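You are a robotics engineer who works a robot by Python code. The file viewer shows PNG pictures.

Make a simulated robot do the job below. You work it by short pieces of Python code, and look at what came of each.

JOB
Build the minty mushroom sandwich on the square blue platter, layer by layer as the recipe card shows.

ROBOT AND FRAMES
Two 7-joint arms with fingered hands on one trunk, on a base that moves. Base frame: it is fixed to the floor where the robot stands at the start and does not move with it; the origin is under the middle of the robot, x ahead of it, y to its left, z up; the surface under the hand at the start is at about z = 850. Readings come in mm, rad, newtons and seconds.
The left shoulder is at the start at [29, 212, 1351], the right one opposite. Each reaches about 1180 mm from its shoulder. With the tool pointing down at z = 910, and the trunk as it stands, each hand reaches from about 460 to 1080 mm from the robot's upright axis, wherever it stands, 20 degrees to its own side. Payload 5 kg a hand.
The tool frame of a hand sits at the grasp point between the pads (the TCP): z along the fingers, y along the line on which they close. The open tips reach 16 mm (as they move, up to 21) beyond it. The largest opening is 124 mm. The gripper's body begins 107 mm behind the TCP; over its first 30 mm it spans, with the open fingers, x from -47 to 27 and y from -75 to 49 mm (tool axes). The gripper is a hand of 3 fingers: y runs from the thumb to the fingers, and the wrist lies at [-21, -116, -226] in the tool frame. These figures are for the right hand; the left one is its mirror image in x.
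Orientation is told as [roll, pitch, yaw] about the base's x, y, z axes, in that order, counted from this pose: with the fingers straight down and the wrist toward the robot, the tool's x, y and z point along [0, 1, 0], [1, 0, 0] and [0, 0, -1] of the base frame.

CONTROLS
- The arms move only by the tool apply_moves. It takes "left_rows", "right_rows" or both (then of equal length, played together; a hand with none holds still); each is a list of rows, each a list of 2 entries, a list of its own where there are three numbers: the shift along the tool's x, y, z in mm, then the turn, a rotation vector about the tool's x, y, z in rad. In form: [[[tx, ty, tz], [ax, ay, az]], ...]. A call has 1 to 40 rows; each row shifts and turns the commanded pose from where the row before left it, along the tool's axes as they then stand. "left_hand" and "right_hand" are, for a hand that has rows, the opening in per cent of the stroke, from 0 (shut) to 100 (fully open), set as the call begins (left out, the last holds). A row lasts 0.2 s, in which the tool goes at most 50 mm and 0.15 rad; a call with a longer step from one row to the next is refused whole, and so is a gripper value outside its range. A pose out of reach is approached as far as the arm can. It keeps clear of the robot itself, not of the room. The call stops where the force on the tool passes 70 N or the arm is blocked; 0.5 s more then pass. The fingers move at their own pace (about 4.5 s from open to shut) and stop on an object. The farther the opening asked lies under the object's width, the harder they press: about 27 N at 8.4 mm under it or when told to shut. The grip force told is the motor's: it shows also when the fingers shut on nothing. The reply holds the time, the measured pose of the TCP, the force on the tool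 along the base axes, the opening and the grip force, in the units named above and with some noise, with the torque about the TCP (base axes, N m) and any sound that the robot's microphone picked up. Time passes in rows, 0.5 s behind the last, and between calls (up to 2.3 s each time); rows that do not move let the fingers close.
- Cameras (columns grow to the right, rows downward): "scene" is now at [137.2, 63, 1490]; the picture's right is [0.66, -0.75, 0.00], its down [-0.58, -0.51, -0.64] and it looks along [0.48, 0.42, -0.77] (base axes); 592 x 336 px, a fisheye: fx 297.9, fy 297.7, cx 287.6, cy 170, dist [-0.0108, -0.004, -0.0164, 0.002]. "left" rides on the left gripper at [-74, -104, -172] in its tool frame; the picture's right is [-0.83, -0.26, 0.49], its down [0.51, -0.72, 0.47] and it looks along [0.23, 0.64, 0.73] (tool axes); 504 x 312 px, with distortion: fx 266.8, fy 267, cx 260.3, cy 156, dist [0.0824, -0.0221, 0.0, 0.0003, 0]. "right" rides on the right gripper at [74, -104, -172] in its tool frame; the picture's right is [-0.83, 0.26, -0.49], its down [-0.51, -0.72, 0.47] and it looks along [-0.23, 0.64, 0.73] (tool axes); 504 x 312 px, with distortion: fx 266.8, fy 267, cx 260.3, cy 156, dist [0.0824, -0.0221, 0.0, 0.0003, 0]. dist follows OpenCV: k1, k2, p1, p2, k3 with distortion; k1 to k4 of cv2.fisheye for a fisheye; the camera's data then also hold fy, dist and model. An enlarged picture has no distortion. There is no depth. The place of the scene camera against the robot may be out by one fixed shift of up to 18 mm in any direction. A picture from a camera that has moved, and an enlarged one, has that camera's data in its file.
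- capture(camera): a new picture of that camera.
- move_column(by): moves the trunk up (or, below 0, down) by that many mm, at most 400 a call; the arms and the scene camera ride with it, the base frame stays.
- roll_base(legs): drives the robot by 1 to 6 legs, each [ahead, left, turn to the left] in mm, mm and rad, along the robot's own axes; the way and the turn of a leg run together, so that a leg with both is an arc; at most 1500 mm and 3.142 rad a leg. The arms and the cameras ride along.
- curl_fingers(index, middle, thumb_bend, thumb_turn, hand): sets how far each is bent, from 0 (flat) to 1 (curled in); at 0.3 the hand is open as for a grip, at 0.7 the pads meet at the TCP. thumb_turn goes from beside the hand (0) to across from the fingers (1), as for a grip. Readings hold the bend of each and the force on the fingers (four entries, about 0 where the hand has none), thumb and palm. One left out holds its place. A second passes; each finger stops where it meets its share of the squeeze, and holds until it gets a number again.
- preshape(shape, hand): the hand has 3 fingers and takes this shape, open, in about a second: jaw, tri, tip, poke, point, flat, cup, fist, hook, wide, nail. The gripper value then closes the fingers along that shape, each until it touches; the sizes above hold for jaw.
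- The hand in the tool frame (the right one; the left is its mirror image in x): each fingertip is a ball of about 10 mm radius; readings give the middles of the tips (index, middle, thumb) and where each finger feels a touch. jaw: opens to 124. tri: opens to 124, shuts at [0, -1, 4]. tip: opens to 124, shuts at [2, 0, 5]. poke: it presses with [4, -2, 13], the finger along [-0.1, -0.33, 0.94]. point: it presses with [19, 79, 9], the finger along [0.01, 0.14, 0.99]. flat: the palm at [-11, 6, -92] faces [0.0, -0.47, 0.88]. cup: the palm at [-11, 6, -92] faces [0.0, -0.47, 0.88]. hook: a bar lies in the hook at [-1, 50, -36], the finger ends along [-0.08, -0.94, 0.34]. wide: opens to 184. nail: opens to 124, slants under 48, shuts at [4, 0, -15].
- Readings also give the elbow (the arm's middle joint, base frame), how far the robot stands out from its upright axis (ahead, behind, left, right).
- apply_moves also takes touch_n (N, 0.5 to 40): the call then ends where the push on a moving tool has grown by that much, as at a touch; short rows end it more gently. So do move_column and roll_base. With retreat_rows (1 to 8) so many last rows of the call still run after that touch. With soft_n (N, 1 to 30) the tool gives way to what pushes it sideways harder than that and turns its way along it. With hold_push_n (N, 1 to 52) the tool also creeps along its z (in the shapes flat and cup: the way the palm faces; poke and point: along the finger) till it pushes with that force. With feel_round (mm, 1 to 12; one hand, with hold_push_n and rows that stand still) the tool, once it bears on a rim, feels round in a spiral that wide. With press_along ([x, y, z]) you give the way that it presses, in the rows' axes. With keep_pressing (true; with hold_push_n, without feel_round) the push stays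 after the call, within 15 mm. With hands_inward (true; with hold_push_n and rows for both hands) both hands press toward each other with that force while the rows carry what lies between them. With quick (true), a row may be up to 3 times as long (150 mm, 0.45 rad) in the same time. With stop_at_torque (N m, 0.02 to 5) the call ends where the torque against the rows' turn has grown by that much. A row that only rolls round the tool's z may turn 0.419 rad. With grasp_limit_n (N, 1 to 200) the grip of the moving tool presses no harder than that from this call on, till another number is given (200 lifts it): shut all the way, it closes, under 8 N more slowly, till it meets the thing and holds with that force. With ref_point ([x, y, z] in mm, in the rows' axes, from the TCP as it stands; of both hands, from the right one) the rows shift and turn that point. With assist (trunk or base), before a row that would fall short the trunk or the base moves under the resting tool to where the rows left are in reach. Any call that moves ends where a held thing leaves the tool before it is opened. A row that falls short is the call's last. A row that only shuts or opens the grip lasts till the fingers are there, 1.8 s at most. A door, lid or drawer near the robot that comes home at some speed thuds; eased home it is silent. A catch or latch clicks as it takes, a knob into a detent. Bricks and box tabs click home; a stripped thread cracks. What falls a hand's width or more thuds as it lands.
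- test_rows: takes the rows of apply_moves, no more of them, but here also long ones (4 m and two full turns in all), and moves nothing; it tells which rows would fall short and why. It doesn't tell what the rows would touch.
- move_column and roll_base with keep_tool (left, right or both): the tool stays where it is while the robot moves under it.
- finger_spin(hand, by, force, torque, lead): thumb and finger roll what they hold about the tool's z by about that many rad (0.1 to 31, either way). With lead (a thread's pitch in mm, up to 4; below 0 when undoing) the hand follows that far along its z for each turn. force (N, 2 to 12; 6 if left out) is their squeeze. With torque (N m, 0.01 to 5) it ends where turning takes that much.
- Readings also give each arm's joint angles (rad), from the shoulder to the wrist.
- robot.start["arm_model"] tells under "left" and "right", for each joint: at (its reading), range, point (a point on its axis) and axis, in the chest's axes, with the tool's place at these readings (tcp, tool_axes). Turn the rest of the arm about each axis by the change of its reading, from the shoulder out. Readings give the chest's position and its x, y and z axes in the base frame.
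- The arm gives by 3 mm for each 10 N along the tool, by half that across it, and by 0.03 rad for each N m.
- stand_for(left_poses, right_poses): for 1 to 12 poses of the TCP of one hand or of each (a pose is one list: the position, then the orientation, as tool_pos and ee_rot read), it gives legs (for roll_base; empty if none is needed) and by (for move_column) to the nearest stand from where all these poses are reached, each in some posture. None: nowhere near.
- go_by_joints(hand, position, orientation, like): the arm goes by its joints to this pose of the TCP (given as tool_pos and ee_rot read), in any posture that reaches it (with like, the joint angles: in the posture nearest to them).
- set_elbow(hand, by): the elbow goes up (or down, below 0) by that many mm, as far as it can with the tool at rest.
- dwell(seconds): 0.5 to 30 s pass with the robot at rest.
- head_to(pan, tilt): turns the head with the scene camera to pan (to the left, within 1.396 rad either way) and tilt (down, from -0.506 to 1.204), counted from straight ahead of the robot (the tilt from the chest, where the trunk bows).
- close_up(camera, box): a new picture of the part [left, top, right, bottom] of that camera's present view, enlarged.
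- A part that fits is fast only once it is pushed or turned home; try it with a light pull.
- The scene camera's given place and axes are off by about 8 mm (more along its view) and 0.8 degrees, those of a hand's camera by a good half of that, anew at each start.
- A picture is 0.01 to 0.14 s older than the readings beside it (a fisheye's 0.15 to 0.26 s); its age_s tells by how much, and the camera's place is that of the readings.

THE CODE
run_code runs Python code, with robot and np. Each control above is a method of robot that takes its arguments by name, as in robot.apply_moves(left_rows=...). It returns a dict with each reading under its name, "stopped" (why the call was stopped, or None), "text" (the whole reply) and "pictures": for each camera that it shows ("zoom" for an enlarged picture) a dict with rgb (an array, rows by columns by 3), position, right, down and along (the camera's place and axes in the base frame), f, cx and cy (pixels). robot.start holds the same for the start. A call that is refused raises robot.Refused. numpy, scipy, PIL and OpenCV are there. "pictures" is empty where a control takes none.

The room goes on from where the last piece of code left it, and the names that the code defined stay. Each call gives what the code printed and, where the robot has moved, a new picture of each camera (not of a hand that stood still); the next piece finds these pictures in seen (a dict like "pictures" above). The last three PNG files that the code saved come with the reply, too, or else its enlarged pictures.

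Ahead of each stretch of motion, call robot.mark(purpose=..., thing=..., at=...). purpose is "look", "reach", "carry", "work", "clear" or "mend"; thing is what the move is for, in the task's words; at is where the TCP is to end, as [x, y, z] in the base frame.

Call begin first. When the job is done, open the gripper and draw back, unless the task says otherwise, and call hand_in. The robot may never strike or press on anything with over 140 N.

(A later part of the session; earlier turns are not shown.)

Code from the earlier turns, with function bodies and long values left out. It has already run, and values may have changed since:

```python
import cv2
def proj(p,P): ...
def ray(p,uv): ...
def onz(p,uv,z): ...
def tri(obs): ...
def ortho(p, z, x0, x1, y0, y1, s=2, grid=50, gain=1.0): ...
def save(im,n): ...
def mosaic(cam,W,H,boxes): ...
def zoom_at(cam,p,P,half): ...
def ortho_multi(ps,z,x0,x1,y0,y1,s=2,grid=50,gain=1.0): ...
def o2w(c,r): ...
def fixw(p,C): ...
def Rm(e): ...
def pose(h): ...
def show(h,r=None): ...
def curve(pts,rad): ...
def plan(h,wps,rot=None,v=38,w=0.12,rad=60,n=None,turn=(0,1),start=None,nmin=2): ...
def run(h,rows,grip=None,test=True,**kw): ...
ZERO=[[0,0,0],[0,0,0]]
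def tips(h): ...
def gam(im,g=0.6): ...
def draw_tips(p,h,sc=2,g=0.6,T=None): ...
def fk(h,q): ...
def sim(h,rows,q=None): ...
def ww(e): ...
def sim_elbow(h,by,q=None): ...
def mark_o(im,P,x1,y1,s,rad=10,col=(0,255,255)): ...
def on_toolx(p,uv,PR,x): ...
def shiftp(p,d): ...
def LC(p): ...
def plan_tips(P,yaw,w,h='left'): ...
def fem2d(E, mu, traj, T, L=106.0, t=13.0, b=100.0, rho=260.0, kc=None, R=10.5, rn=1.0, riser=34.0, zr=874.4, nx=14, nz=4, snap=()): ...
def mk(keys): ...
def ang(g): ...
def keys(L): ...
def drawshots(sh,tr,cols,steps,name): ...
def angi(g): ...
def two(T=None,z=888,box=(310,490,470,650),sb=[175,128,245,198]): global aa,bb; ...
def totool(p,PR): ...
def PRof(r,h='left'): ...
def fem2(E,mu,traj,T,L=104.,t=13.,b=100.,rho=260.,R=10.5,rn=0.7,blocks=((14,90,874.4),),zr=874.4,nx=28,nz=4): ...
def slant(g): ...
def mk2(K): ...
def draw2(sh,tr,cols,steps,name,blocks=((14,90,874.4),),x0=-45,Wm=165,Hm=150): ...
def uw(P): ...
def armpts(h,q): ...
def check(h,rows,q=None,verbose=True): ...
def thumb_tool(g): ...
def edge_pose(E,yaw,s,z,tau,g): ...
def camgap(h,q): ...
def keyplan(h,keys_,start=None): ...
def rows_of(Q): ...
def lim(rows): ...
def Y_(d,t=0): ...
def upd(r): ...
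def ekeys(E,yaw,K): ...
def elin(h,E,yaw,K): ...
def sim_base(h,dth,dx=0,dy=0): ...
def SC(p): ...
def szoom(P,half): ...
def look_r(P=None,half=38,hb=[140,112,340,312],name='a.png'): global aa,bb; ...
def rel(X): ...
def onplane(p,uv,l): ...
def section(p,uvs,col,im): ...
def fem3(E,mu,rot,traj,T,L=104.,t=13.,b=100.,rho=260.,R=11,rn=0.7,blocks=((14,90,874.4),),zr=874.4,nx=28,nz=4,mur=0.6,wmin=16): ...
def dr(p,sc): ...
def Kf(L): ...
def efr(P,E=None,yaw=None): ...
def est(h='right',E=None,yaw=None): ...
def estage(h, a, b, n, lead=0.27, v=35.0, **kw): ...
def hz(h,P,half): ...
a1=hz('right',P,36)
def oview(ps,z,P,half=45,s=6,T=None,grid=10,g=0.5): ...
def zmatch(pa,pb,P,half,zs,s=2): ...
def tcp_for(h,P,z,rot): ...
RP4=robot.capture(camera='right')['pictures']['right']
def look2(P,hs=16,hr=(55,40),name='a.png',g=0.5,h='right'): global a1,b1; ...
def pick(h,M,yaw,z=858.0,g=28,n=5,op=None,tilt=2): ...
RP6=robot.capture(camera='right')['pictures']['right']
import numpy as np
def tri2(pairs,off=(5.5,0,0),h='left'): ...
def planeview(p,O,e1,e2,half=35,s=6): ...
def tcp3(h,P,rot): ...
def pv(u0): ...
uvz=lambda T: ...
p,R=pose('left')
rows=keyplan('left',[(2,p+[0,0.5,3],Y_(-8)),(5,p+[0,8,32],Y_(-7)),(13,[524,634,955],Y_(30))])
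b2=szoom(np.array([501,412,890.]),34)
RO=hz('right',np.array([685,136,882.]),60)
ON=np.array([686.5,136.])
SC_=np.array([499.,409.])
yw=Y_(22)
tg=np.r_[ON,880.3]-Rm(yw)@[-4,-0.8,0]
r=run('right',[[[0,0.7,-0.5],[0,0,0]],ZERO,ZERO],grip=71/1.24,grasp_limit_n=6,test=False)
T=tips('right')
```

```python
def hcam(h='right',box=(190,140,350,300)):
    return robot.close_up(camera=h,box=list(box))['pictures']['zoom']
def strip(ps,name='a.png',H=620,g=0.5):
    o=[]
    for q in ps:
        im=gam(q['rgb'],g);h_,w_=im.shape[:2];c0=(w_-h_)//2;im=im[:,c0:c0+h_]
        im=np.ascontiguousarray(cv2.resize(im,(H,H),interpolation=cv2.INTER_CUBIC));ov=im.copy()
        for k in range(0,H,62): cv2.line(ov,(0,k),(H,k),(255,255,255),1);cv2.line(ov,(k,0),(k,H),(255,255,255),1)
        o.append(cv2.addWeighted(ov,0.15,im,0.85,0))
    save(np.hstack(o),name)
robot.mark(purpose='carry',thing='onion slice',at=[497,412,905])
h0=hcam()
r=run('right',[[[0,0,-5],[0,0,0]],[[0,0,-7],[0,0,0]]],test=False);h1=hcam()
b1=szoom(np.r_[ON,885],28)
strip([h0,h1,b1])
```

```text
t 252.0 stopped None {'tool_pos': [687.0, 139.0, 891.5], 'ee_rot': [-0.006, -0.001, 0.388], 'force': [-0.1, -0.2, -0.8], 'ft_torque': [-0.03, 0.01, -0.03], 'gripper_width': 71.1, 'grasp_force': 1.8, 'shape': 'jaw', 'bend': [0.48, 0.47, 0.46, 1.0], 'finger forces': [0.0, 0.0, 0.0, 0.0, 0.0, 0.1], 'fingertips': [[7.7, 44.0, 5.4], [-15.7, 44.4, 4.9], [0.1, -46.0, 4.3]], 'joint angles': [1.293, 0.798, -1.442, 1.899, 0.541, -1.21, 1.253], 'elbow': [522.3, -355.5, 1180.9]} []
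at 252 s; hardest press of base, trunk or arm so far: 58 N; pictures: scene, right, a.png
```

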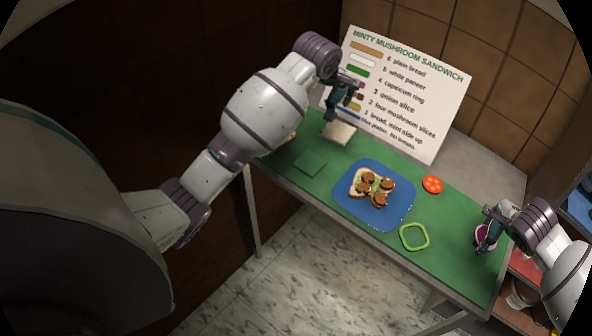

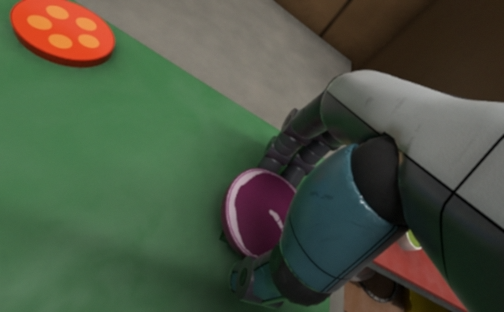

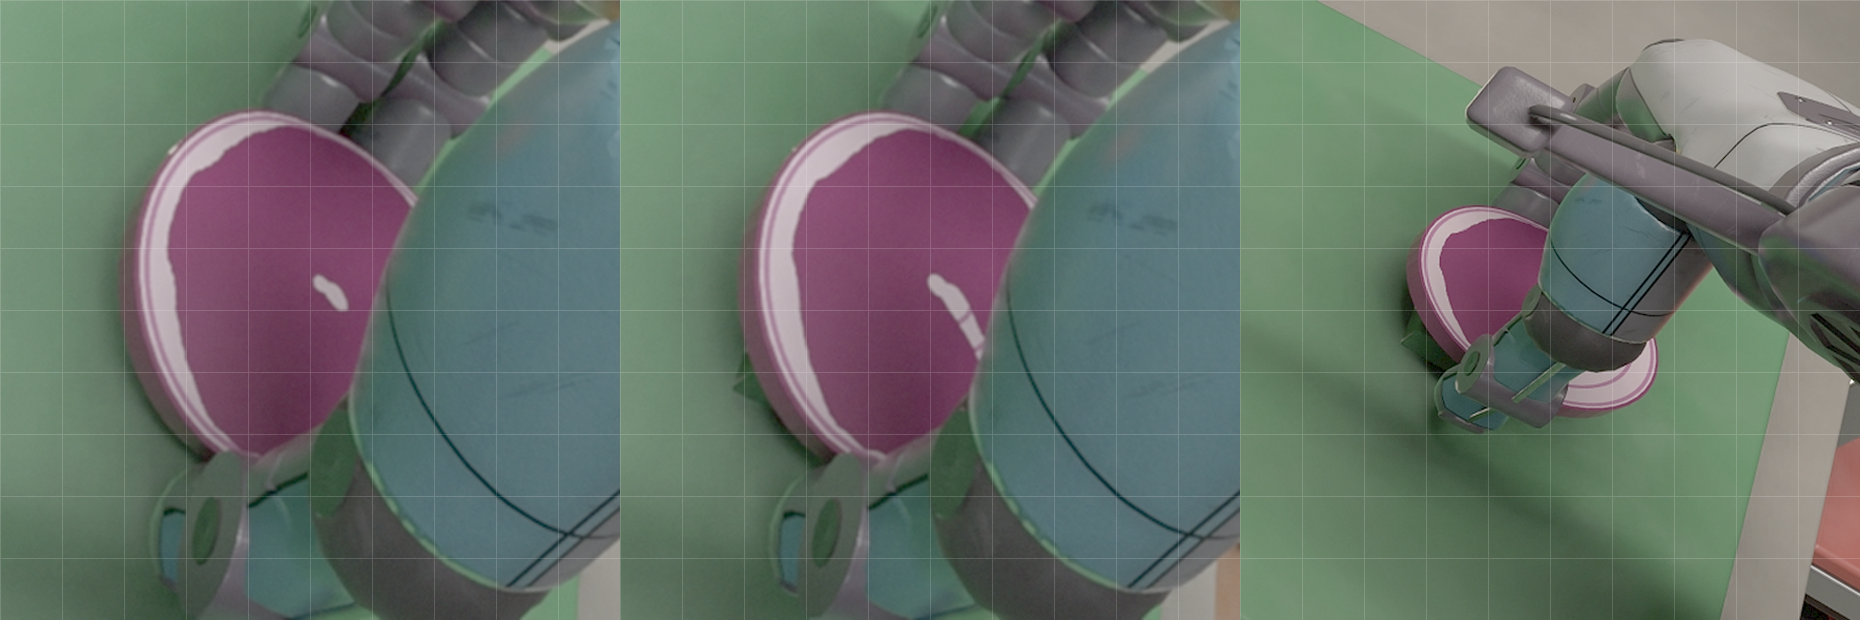

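```python
yw=Y_(38);tg=np.r_[SC_,904.5]-Rm(yw)@[-4,-1,0];tg[2]=904.5
p,R=pose('right')
rows=keyplan('right',[(3,p+[-30,44,30],Y_(24)),(10,tg+[17,-25,23],Y_(36.5)),(14,tg,yw)]);print(lim(rows));check('right',rows)
r=run('right',rows);print(tips('right').round(1).tolist())
look2(np.r_[SC_,900],hs=32,hr=(130,90))
```

```text
(np.float64(44.7), np.float64(0.04))
right 14 rows; max w elbow/fore/mid/wrist [-302. -163.  -13.  136.] end w [-302. -163.  -13.  136.] min y [-350. -212.  -63.   86.] min z [1138. 1124. 1127. 1126.] max u [446. 490. 505. 567.] 
   end q [ 1.33  0.26 -1.52  1.78  0.49 -1.38  1.28] max|q6| 1.41 elbow [ 527. -104. 1138.]
t 255.2 stopped None {'tool_pos': [495.8, 414.5, 906.7], 'ee_rot': [0.007, -0.001, 0.659], 'force': [0.0, 0.1, -2.1], 'ft_torque': [0.0, -0.01, 0.01], 'gripper_width': 71.8, 'grasp_force': 2.6, 'shape': 'jaw', 'bend': [0.48, 0.47, 0.46, 1.0], 'finger forces': [0.0, 0.1, 0.0, 0.0, 0.0, 0.1], 'fingertips': [[7.7, 44.0, 5.4], [-15.7, 44.4, 4.9], [0.0, -47.1, 4.7]], 'joint angles': [1.326, 0.258, -1.518, 1.775, 0.492, -1.382, 1.292], 'elbow': [529.4, -104.4, 1138.2]} []
[[525.9, 447.6, 901.4], [540.5, 429.3, 901.7], [458.5, 385.7, 902.0]]
at 255 s; hardest press of base, trunk or arm so far: 58 N; pictures: scene, right, a.png
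```

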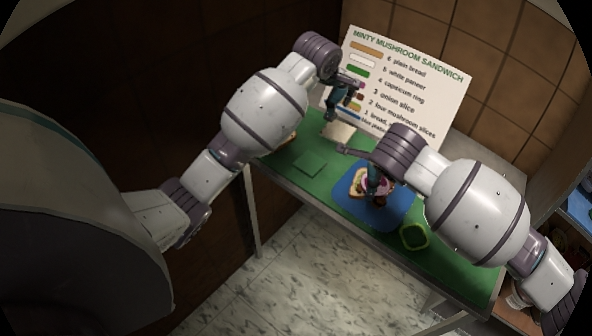

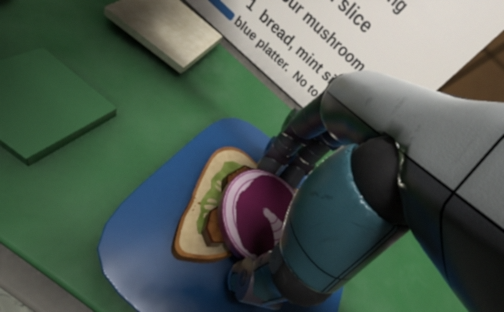

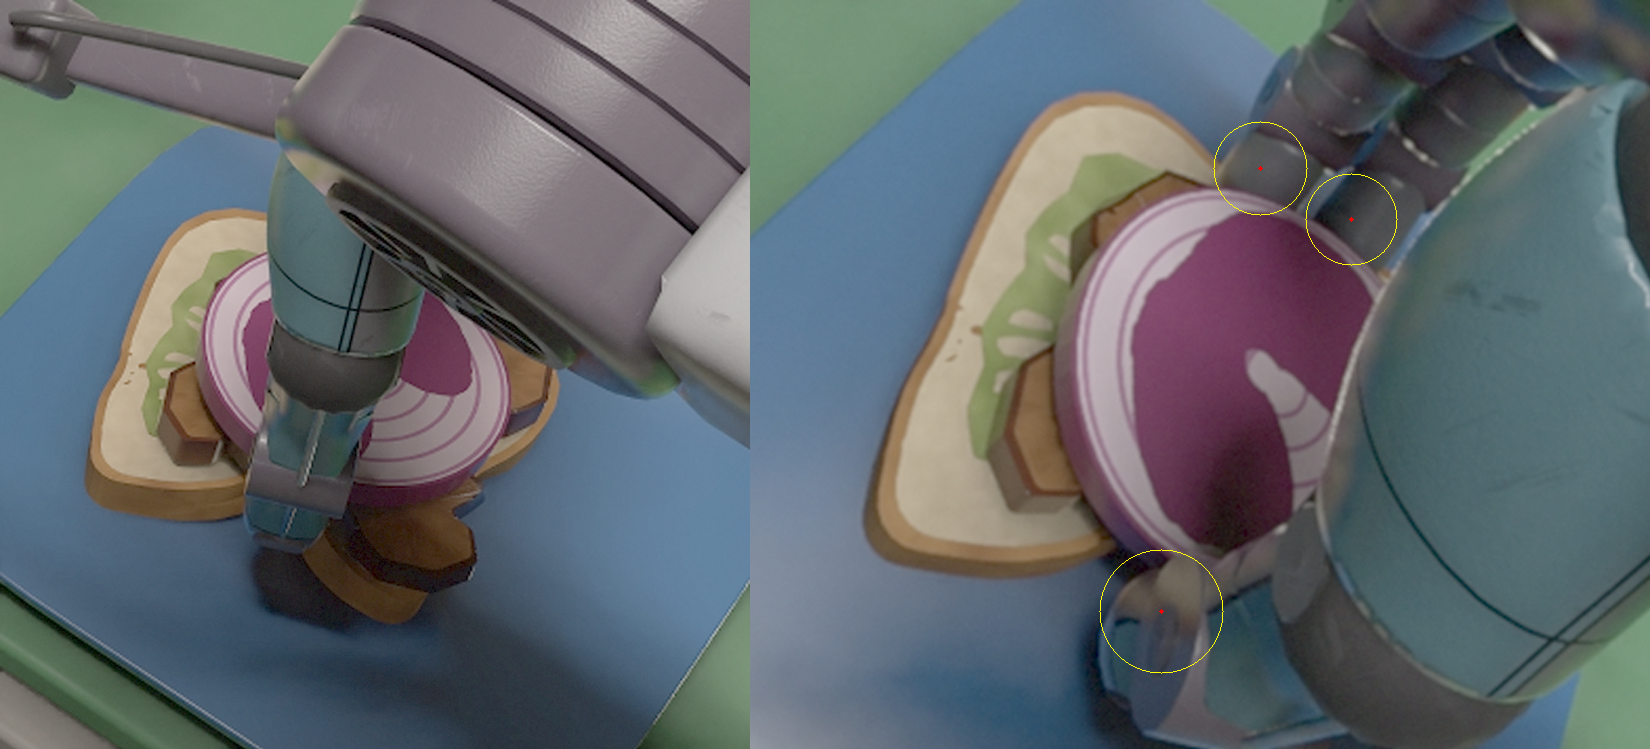

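```python
p,R=pose('right')
r=run('right',keyplan('right',[(2,p+[1,-2,-3],yw)]),test=False)
robot.mark(purpose='clear',thing='onion slice',at=[515,300,945])
p,R=pose('right')
rows=keyplan('right',[(3,p+[0,0,2],yw),(6,p+[2,-8,34],Y_(42)),(14,[528,250,935],Y_(90))]);print(lim(rows))
r=run('right',rows,grip=94/1.24,grasp_limit_n=10)
CR=np.array([519.,254.])
look2(np.r_[CR,868],hs=26,hr=(90,62))
b2=szoom(np.array([501,412,895.]),34);a2=hz('right',np.array([499,409,900.]),50)
save(oview([b2,a2],[905],(495,412),half=75,s=4,grid=20),'m.png')
save(oview([a1,b1],[870],CR,half=60,s=5,grid=10),'o.png')
```

```text
t 255.9 stopped None {'tool_pos': [496.7, 411.7, 902.3], 'ee_rot': [0.001, -0.006, 0.665], 'force': [0.4, 0.9, 1.3], 'ft_torque': [0.03, -0.02, -0.02], 'gripper_width': 71.8, 'grasp_force': 2.5, 'shape': 'jaw', 'bend': [0.48, 0.47, 0.46, 1.0], 'finger forces': [0.0, 0.1, 0.0, 0.1, 0.0, 0.0], 'fingertips': [[7.7, 44.0, 5.4], [-15.7, 44.4, 4.9], [0.0, -47.1, 4.7]], 'joint angles': [1.325, 0.262, -1.524, 1.775, 0.485, -1.377, 1.285], 'elbow': [527.5, -105.9, 1139.4]} []
(np.float64(26.4), np.float64(0.139))
t 259.2 stopped None {'tool_pos': [528.6, 249.8, 936.2], 'ee_rot': [0.001, 0.004, 1.568], 'force': [0.1, 0.1, -0.3], 'ft_torque': [0.02, -0.01, 0.0], 'gripper_width': 95.7, 'grasp_force': 0.0, 'shape': 'jaw', 'bend': [0.4, 0.4, 0.39, 0.99], 'finger forces': [0.0, 0.0, 0.0, 0.0, 0.0, 0.0], 'fingertips': [[8.6, 55.5, 4.3], [-16.0, 56.1, 4.9], [-0.5, -58.1, 3.6]], 'joint angles': [1.496, 0.7, -1.618, 1.941, 1.185, -0.794, 0.133], 'elbow': [557.4, -302.7, 1235.2]} []
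at 259 s; hardest press of base, trunk or arm so far: 58 N; pictures: scene, right, a.png, m.png, o.png
```

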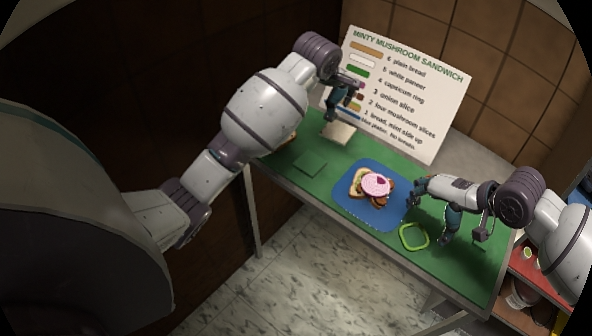

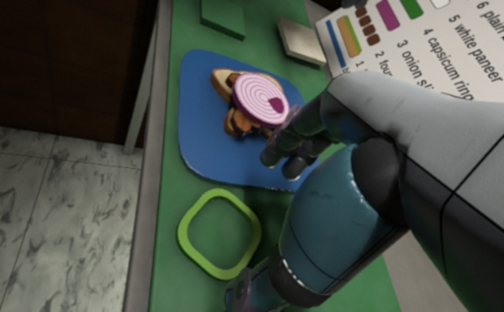

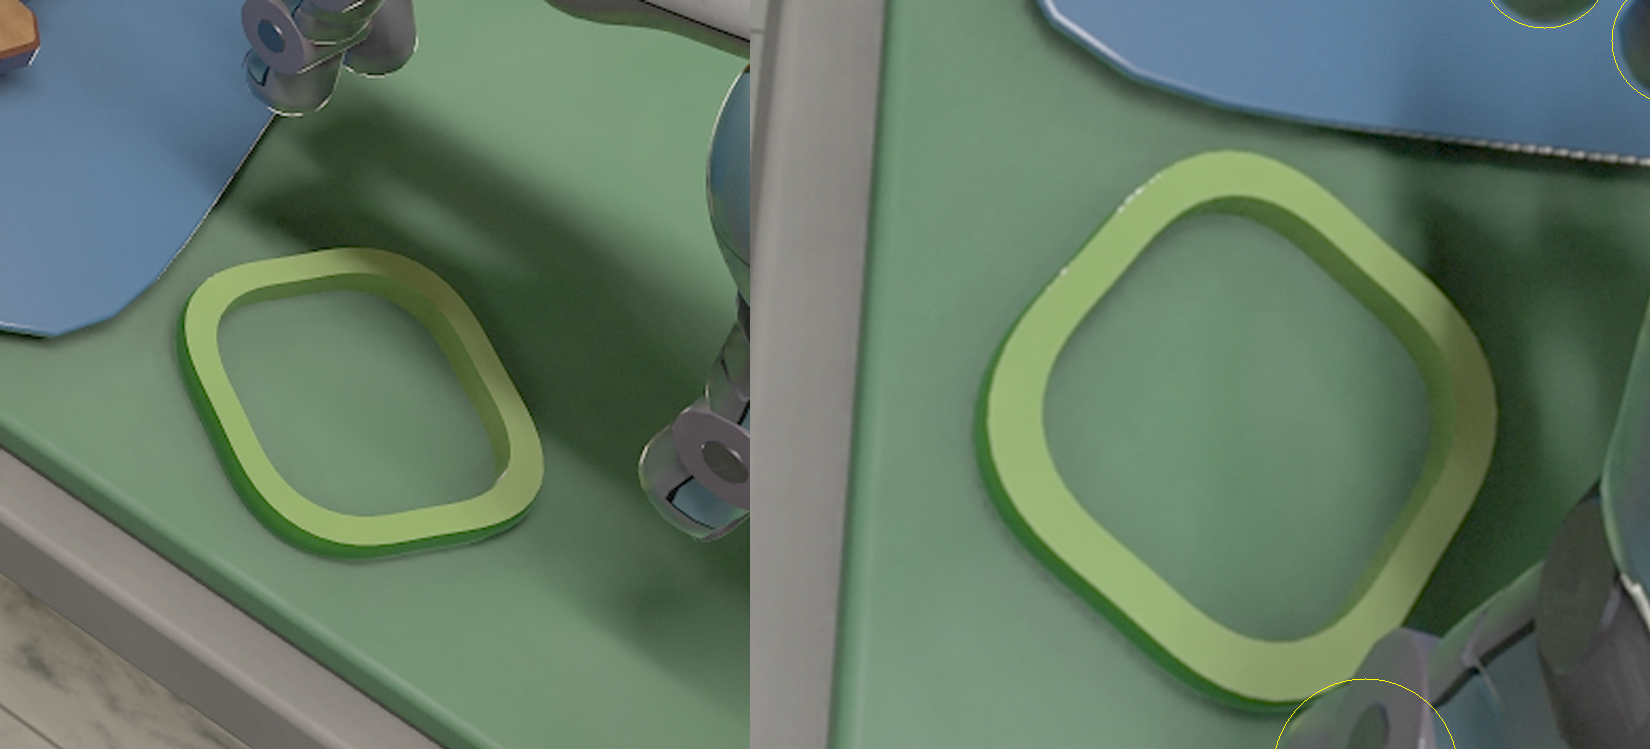

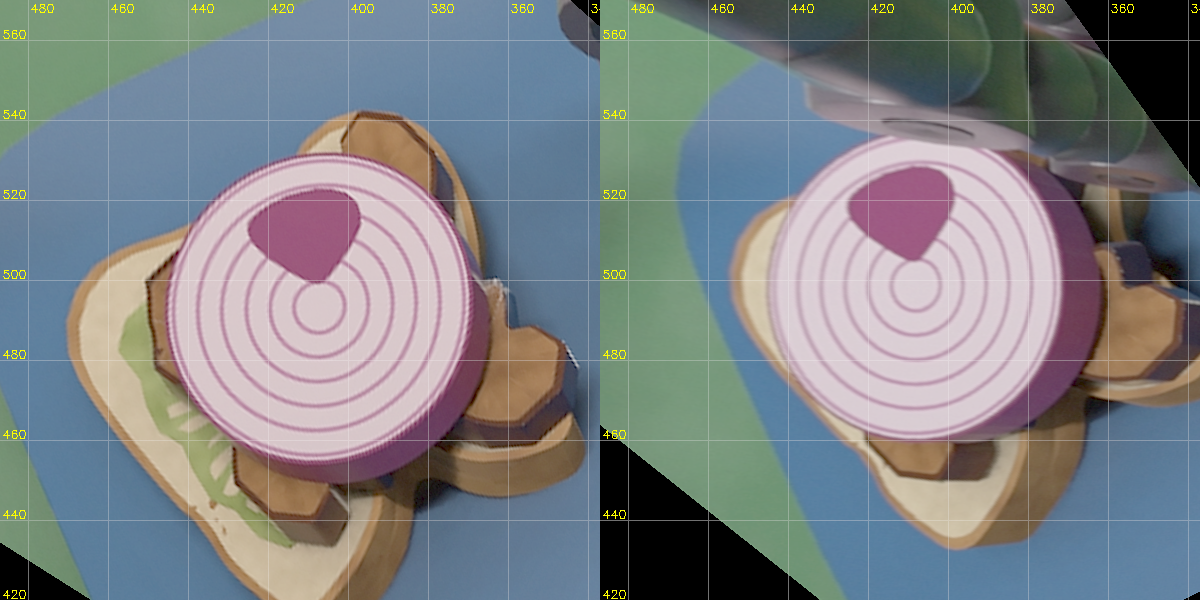

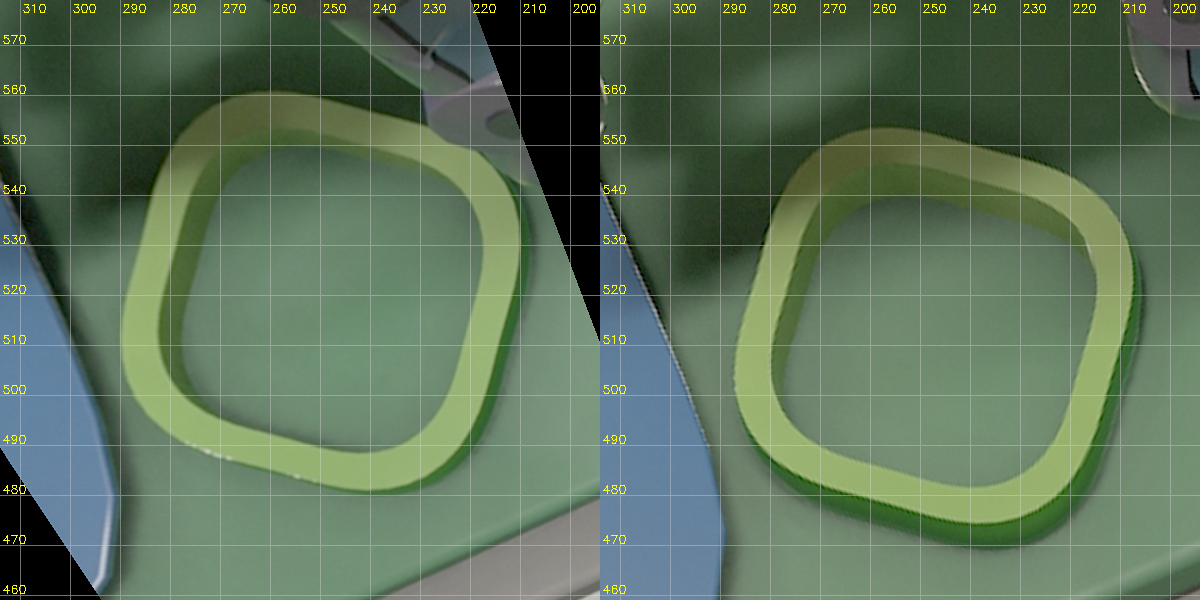

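```python
CR=np.array([521.,250.]);WL=np.array([513.1,218.3]);yw=Y_(76,2)
tg=np.r_[WL,0]-Rm(yw)@[3.7,-0.5,-15];tg[2]=872
robot.mark(purpose='reach',thing='capsicum ring',at=[float(tg[0]),float(tg[1]),858])
r=upd(robot.preshape(shape='nail',hand='right'))
rows=keyplan('right',[(9,tg+[1,3,20],yw),(14,tg,yw)]);print(lim(rows))
r=run('right',rows,grip=19/1.24);print(tips('right').round(1).tolist())
look2(np.r_[WL+[3,12],872],hs=24,hr=(90,62))
T=tips('right')[[0,2]];save(oview([a1],[869.5],WL+[3,20],half=50,s=6,grid=10,T=np.vstack([T,T.mean(0)])),'o.png')
```

```text
(np.float64(7.3), np.float64(0.038))
t 263.3 stopped None {'tool_pos': [518.0, 219.2, 873.3], 'ee_rot': [0.001, -0.037, 1.335], 'force': [0.4, 0.9, -0.2], 'ft_torque': [-0.04, -0.04, -0.01], 'gripper_width': 19.0, 'grasp_force': 0.0, 'shape': 'nail', 'bend': [0.72, 0.93, 0.5, 1.0], 'finger forces': [0.1, 0.0, 0.1, 0.0, 0.1, 0.1], 'fingertips': [[4.8, 19.4, -13.8], [-12.8, -3.6, -56.1], [3.7, -20.4, -16.8]], 'joint angles': [1.328, 0.764, -1.593, 2.014, 0.791, -0.778, 0.504], 'elbow': [526.4, -340.0, 1181.2]} []
[[517.8, 238.7, 887.8], [529.2, 210.7, 929.2], [509.5, 199.6, 889.3]]
at 263 s; hardest press of base, trunk or arm so far: 58 N; pictures: scene, right, a.png, o.png
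```

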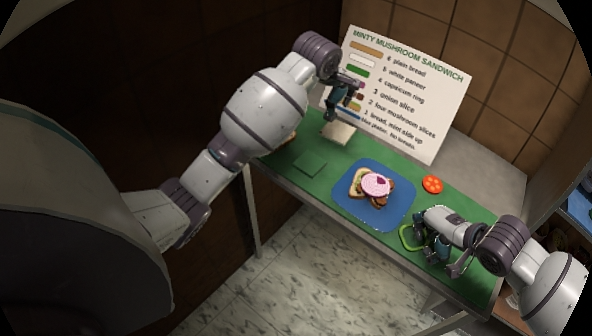

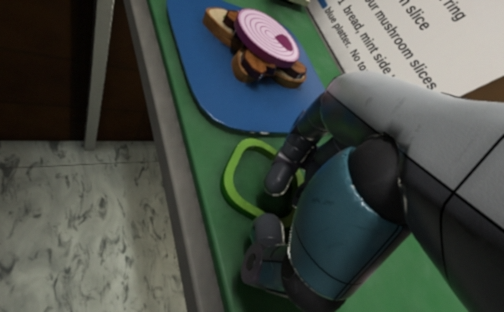

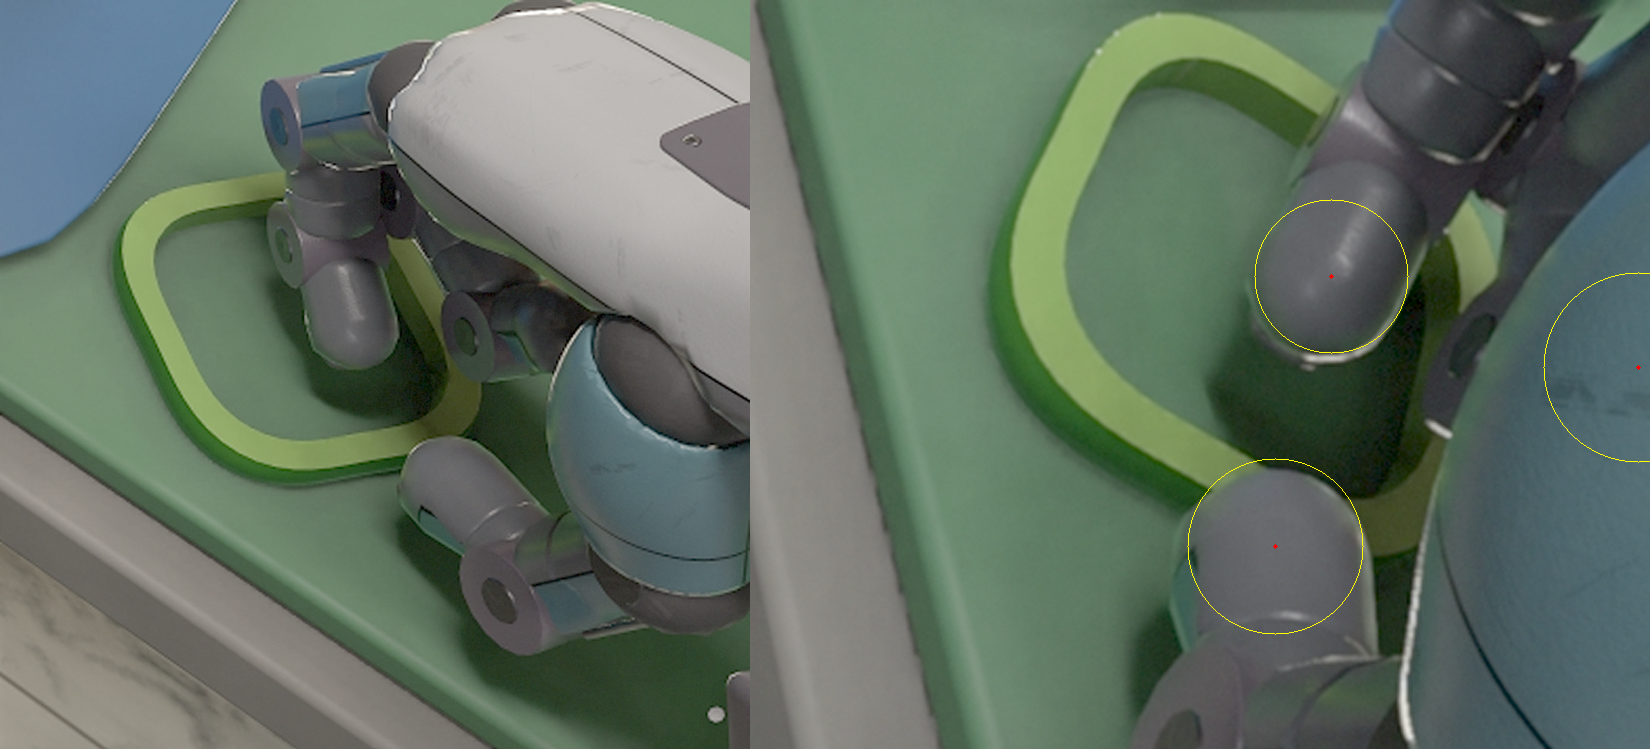

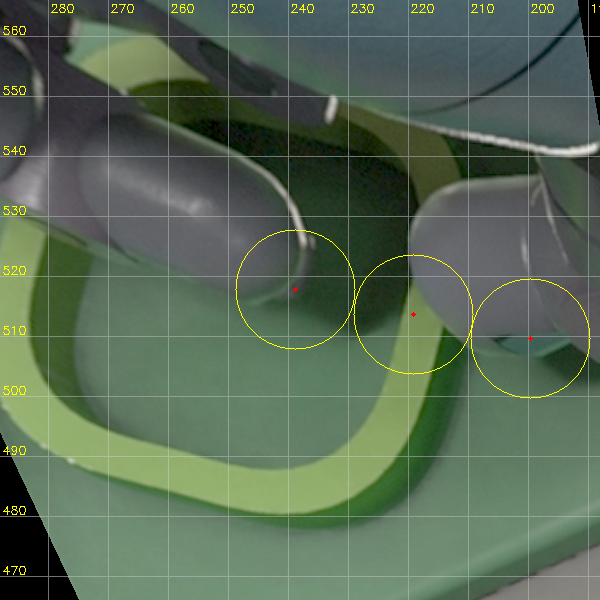

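```python
yw=Y_(76.5,3);tg=tcp_for('right',np.array([513,217.8]),857.5,yw)
r=run('right',keyplan('right',[(3,tg,yw)]));print(tips('right').round(1).tolist())
r=run('right',[ZERO]*5,grip=0,grasp_limit_n=5,hold_push_n=3,test=False);print(tips('right').round(1).tolist())
look2(np.r_[WL+[3,12],872],hs=24,hr=(90,62))
```

```text
t 264.2 stopped None {'tool_pos': [516.8, 217.5, 857.4], 'ee_rot': [-0.002, -0.047, 1.325], 'force': [0.3, -1.0, 1.0], 'ft_torque': [-0.03, 0.03, 0.0], 'gripper_width': 19.1, 'grasp_force': 0.1, 'shape': 'nail', 'bend': [0.72, 0.93, 0.5, 1.0], 'finger forces': [0.0, 0.1, 0.0, 0.1, 0.9, 0.0], 'fingertips': [[4.8, 19.4, -13.8], [-12.8, -3.6, -56.1], [3.7, -20.4, -16.8]], 'touch': [None, None, [3.6, -21.2, -5.2]], 'joint angles': [1.307, 0.763, -1.607, 2.0, 0.745, -0.754, 0.531], 'elbow': [524.1, -342.7, 1171.8]} []
[[516.7, 236.8, 872.1], [527.6, 208.4, 913.3], [508.0, 197.9, 873.2]]
t 266.4 stopped None {'tool_pos': [516.3, 219.0, 858.6], 'ee_rot': [-0.002, -0.047, 1.323], 'force': [-0.1, 1.4, 2.3], 'mean force': [0.63, 1.22, 3.59], 'ft_torque': [-0.03, 0.02, -0.03], 'gripper_width': 0.0, 'grasp_force': 5.0, 'shape': 'nail', 'bend': [0.75, 0.99, 0.52, 1.0], 'finger forces': [1.3, 0.0, 0.0, 0.1, 0.1, 0.0], 'fingertips': [[5.2, 8.4, -14.2], [-12.9, -3.8, -69.1], [2.9, -13.1, -15.9]], 'touch': [[11.1, 2.2, -4.4], None, None], 'joint angles': [1.307, 0.761, -1.607, 2.002, 0.744, -0.756, 0.532], 'elbow': [524.1, -342.7, 1171.8]} []
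[[513.1, 227.8, 873.2], [526.9, 209.0, 927.5], [510.1, 206.3, 873.9]]
at 266 s; hardest press of base, trunk or arm so far: 58 N; pictures: scene, right, a.png
```

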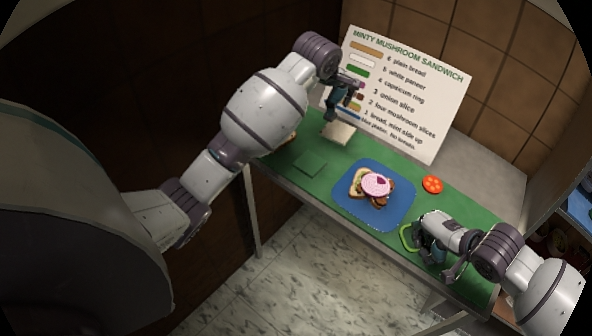

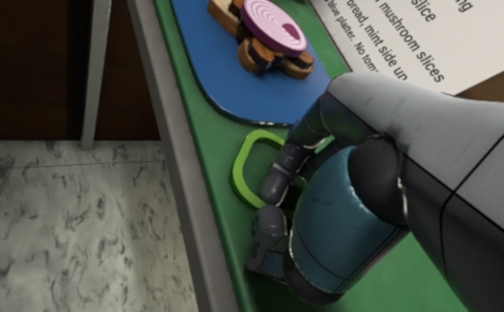

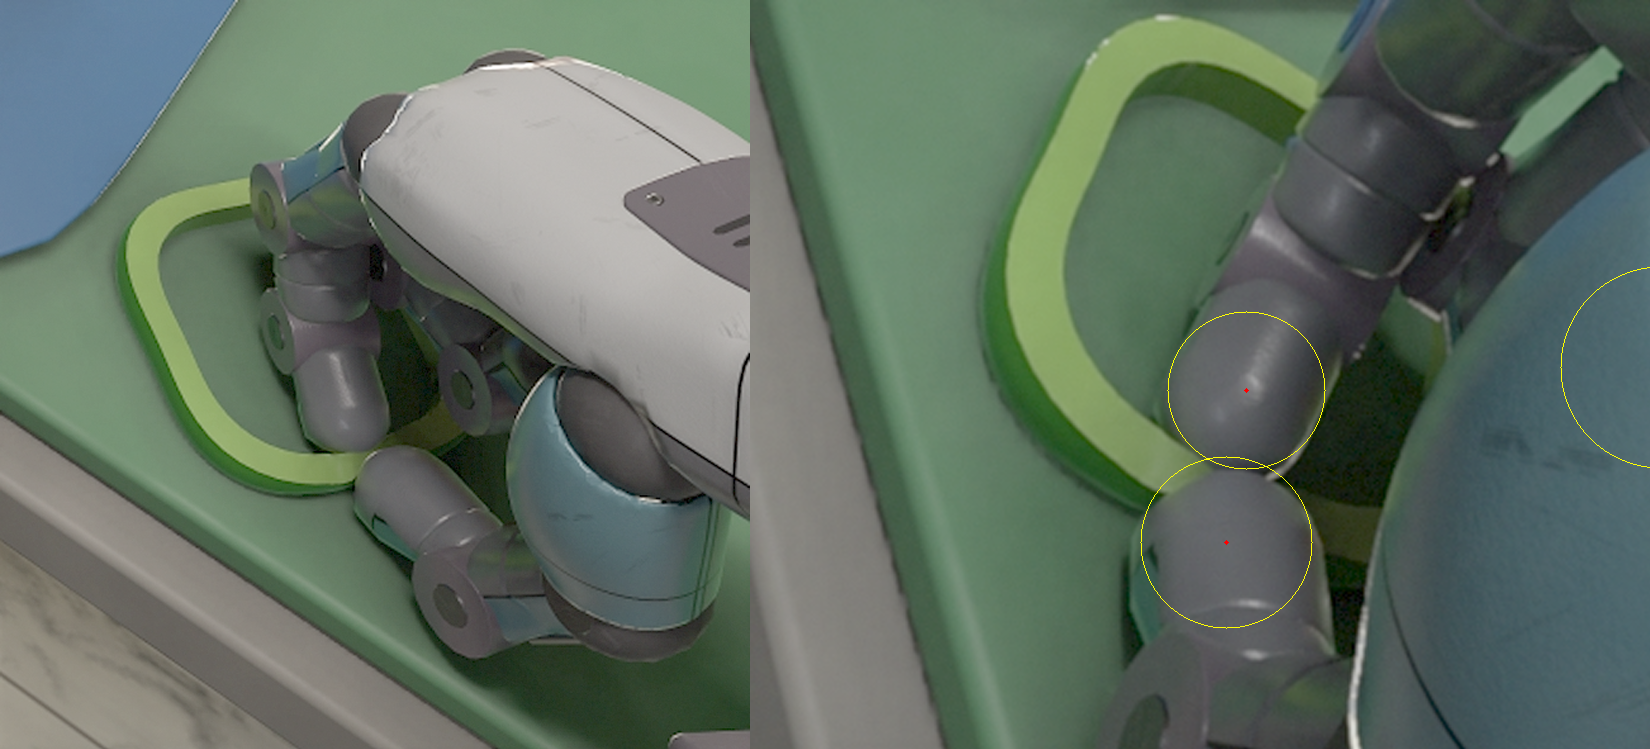

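```python
robot.mark(purpose='carry',thing='capsicum ring',at=[494,376,903])
p,R=pose('right')
r=run('right',keyplan('right',[(3,p+[0,0,22],Y_(76,12))]))
look2(np.r_[WL+[3,12],885],hs=26,hr=(90,62))
```

```text
t 267.5 stopped None {'tool_pos': [517.4, 218.4, 878.4], 'ee_rot': [0.0, -0.213, 1.331], 'force': [-0.5, 0.2, -0.8], 'ft_torque': [-0.01, -0.04, -0.04], 'gripper_width': 0.0, 'grasp_force': 4.8, 'shape': 'nail', 'bend': [0.75, 1.0, 0.52, 1.0], 'finger forces': [0.1, 0.1, 0.1, 0.0, 0.1, 0.1], 'fingertips': [[5.2, 8.4, -14.2], [-12.3, -3.4, -69.3], [2.9, -13.1, -15.9]], 'joint angles': [1.232, 0.833, -1.543, 2.054, 0.616, -0.618, 0.571], 'elbow': [506.6, -375.3, 1163.8]} []
at 267 s; hardest press of base, trunk or arm so far: 58 N; pictures: scene, right, a.png
```

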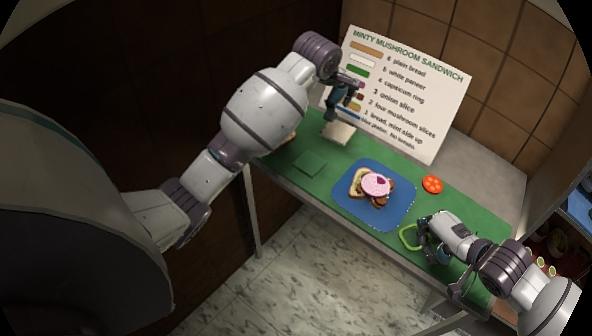

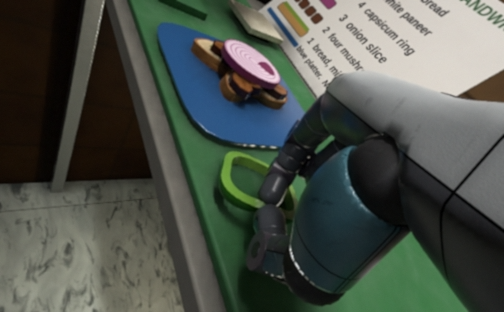

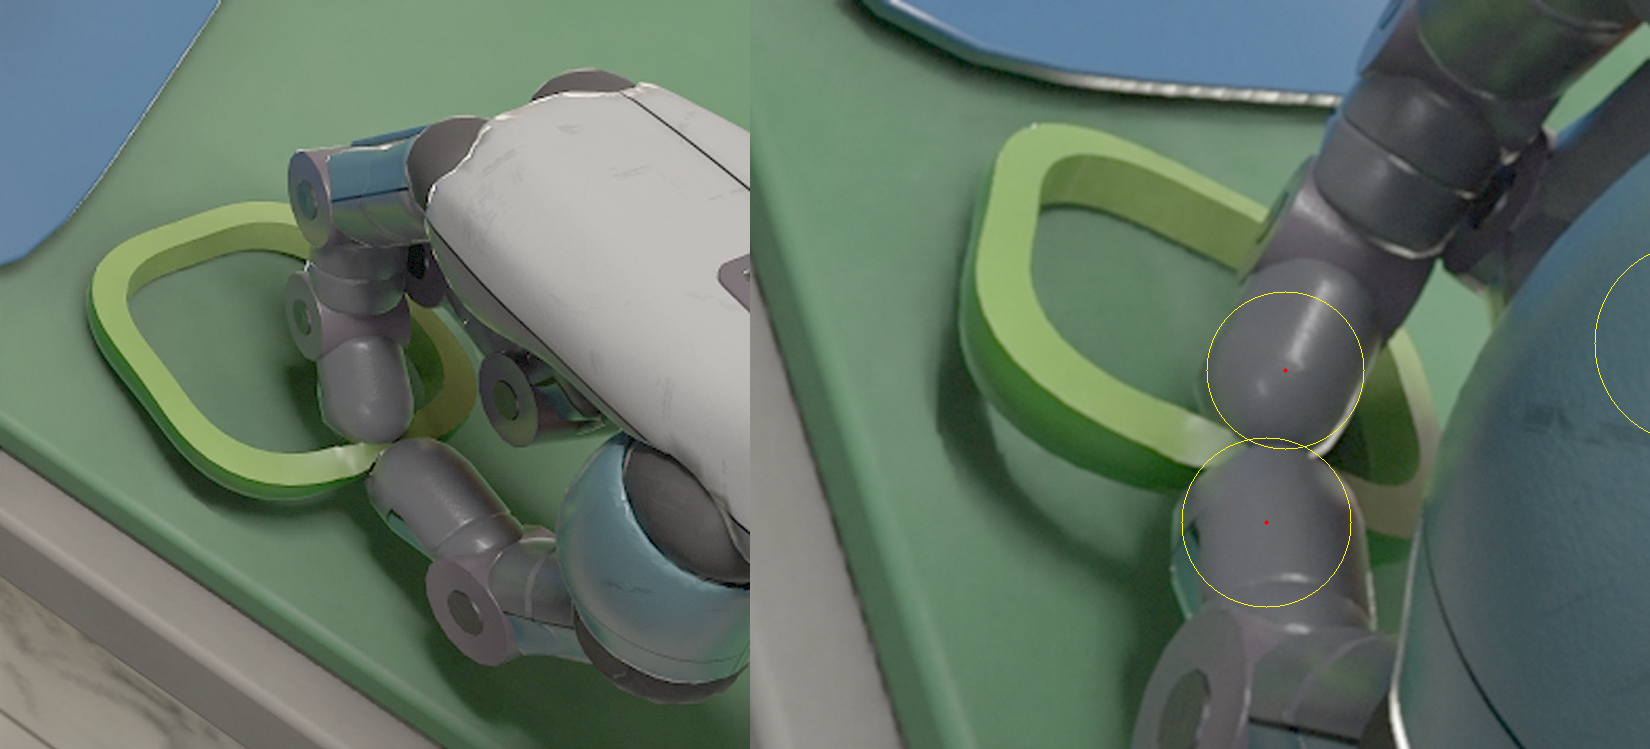

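```python
WT=np.array([4,-2.3,-7.])
def wpose(P,yaw,tilt): return np.array(P)-Rm(Y_(yaw,tilt))@WT,Y_(yaw,tilt)
rows=keyplan('right',[(3,)+wpose([510,245,930],80,25),(7,)+wpose([498,345,972],86,35)]);print(lim(rows));check('right',rows)
r=run('right',rows)
p,R=pose('right');Pw=p+R@WT;print(Pw)
look2(Pw+[2,20,-20],hs=34,hr=(100,70))
```

```text
(np.float64(34.3), np.float64(0.092))
right 7 rows; max w elbow/fore/mid/wrist [-491. -368. -225.  -83.] end w [-491. -368. -225.  -83.] min y [-388. -249. -101.   47.] min z [1133. 1105. 1095. 1076.] max u [349. 423. 469. 516.] 
   end q [ 1.2   0.69 -1.44  1.96  0.51 -0.29  0.56] max|q6| 0.57 elbow [ 513. -315. 1133.]
t 269.3 stopped None {'tool_pos': [502.9, 350.7, 966.6], 'ee_rot': [0.003, -0.612, 1.5], 'force': [-1.2, 0.6, -0.7], 'ft_torque': [-0.01, 0.01, 0.01], 'gripper_width': 0.0, 'grasp_force': 4.9, 'shape': 'nail', 'bend': [0.75, 1.0, 0.52, 1.0], 'finger forces': [0.0, 0.0, 0.0, 0.0, 0.0, 0.1], 'fingertips': [[5.2, 8.4, -14.2], [-12.3, -3.4, -69.3], [2.9, -11.9, -16.3]], 'joint angles': [1.197, 0.686, -1.443, 1.958, 0.511, -0.288, 0.564], 'elbow': [513.6, -314.5, 1133.0]} []
[498.51 345.09 971.02]
at 270 s; hardest press of base, trunk or arm so far: 58 N; pictures: scene, right, a.png
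```

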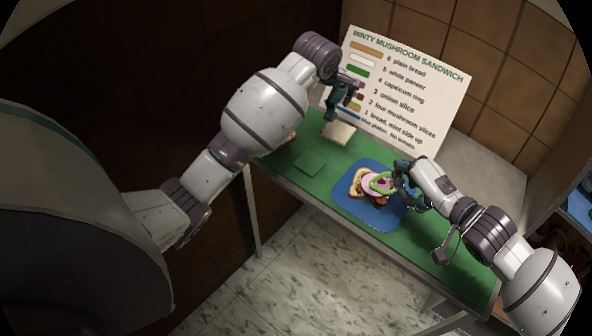

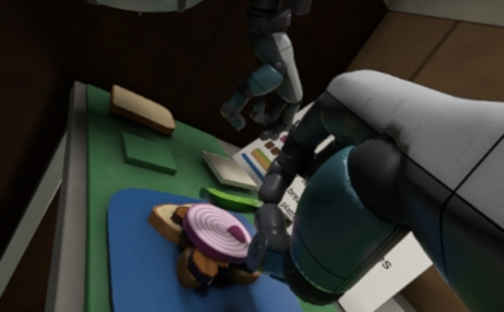

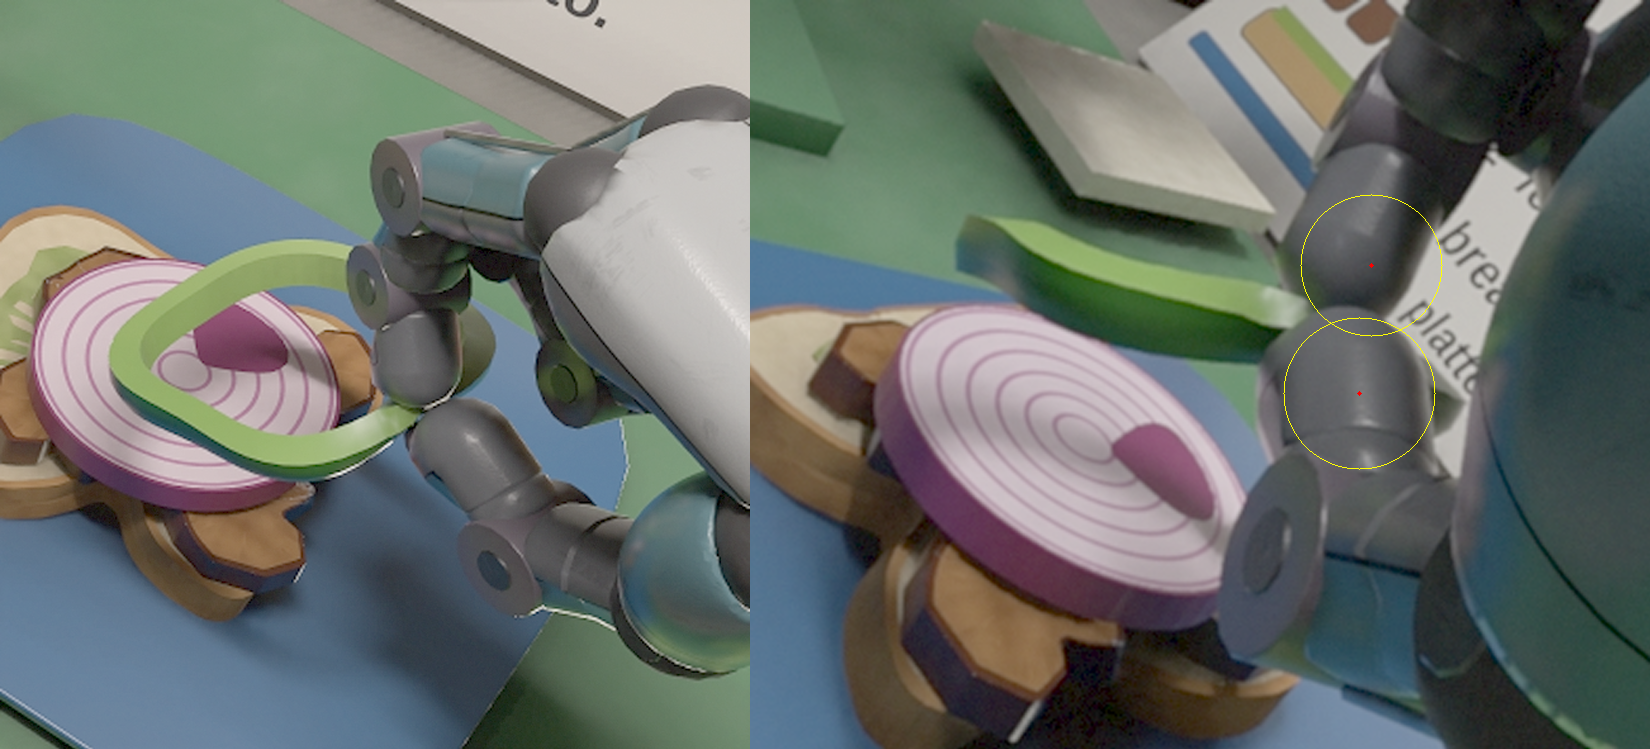

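```python
rows=keyplan('right',[(3,)+wpose([496.5,379,940],86,33),(7,)+wpose([496.2,375.6,910.5],86,20)]);print(lim(rows))
r=run('right',rows)
p,R=pose('right');Pw=p+R@WT;print(Pw)
look2(Pw+[2,28,0],hs=30,hr=(100,70))
save(oview([a1,b1],[913],(495,408),half=65,s=4,grid=20),'o.png')
```

```text
(np.float64(19.5), np.float64(0.071))
t 272.0 stopped None {'tool_pos': [498.8, 380.5, 904.4], 'ee_rot': [0.002, -0.354, 1.504], 'force': [0.2, -0.5, -0.4], 'ft_torque': [-0.03, 0.0, -0.03], 'gripper_width': 0.0, 'grasp_force': 5.4, 'shape': 'nail', 'bend': [0.75, 1.0, 0.52, 1.0], 'finger forces': [0.1, 0.0, 0.1, 0.0, 0.0, 0.0], 'fingertips': [[6.2, 7.2, -13.9], [-12.3, -3.4, -69.3], [2.9, -11.9, -16.3]], 'joint angles': [1.347, 0.55, -1.616, 1.838, 0.682, -0.459, 0.52], 'elbow': [544.5, -241.9, 1166.9]} []
[494.52 376.19 910.18]
at 272 s; hardest press of base, trunk or arm so far: 58 N; pictures: scene, right, a.png, o.png
```

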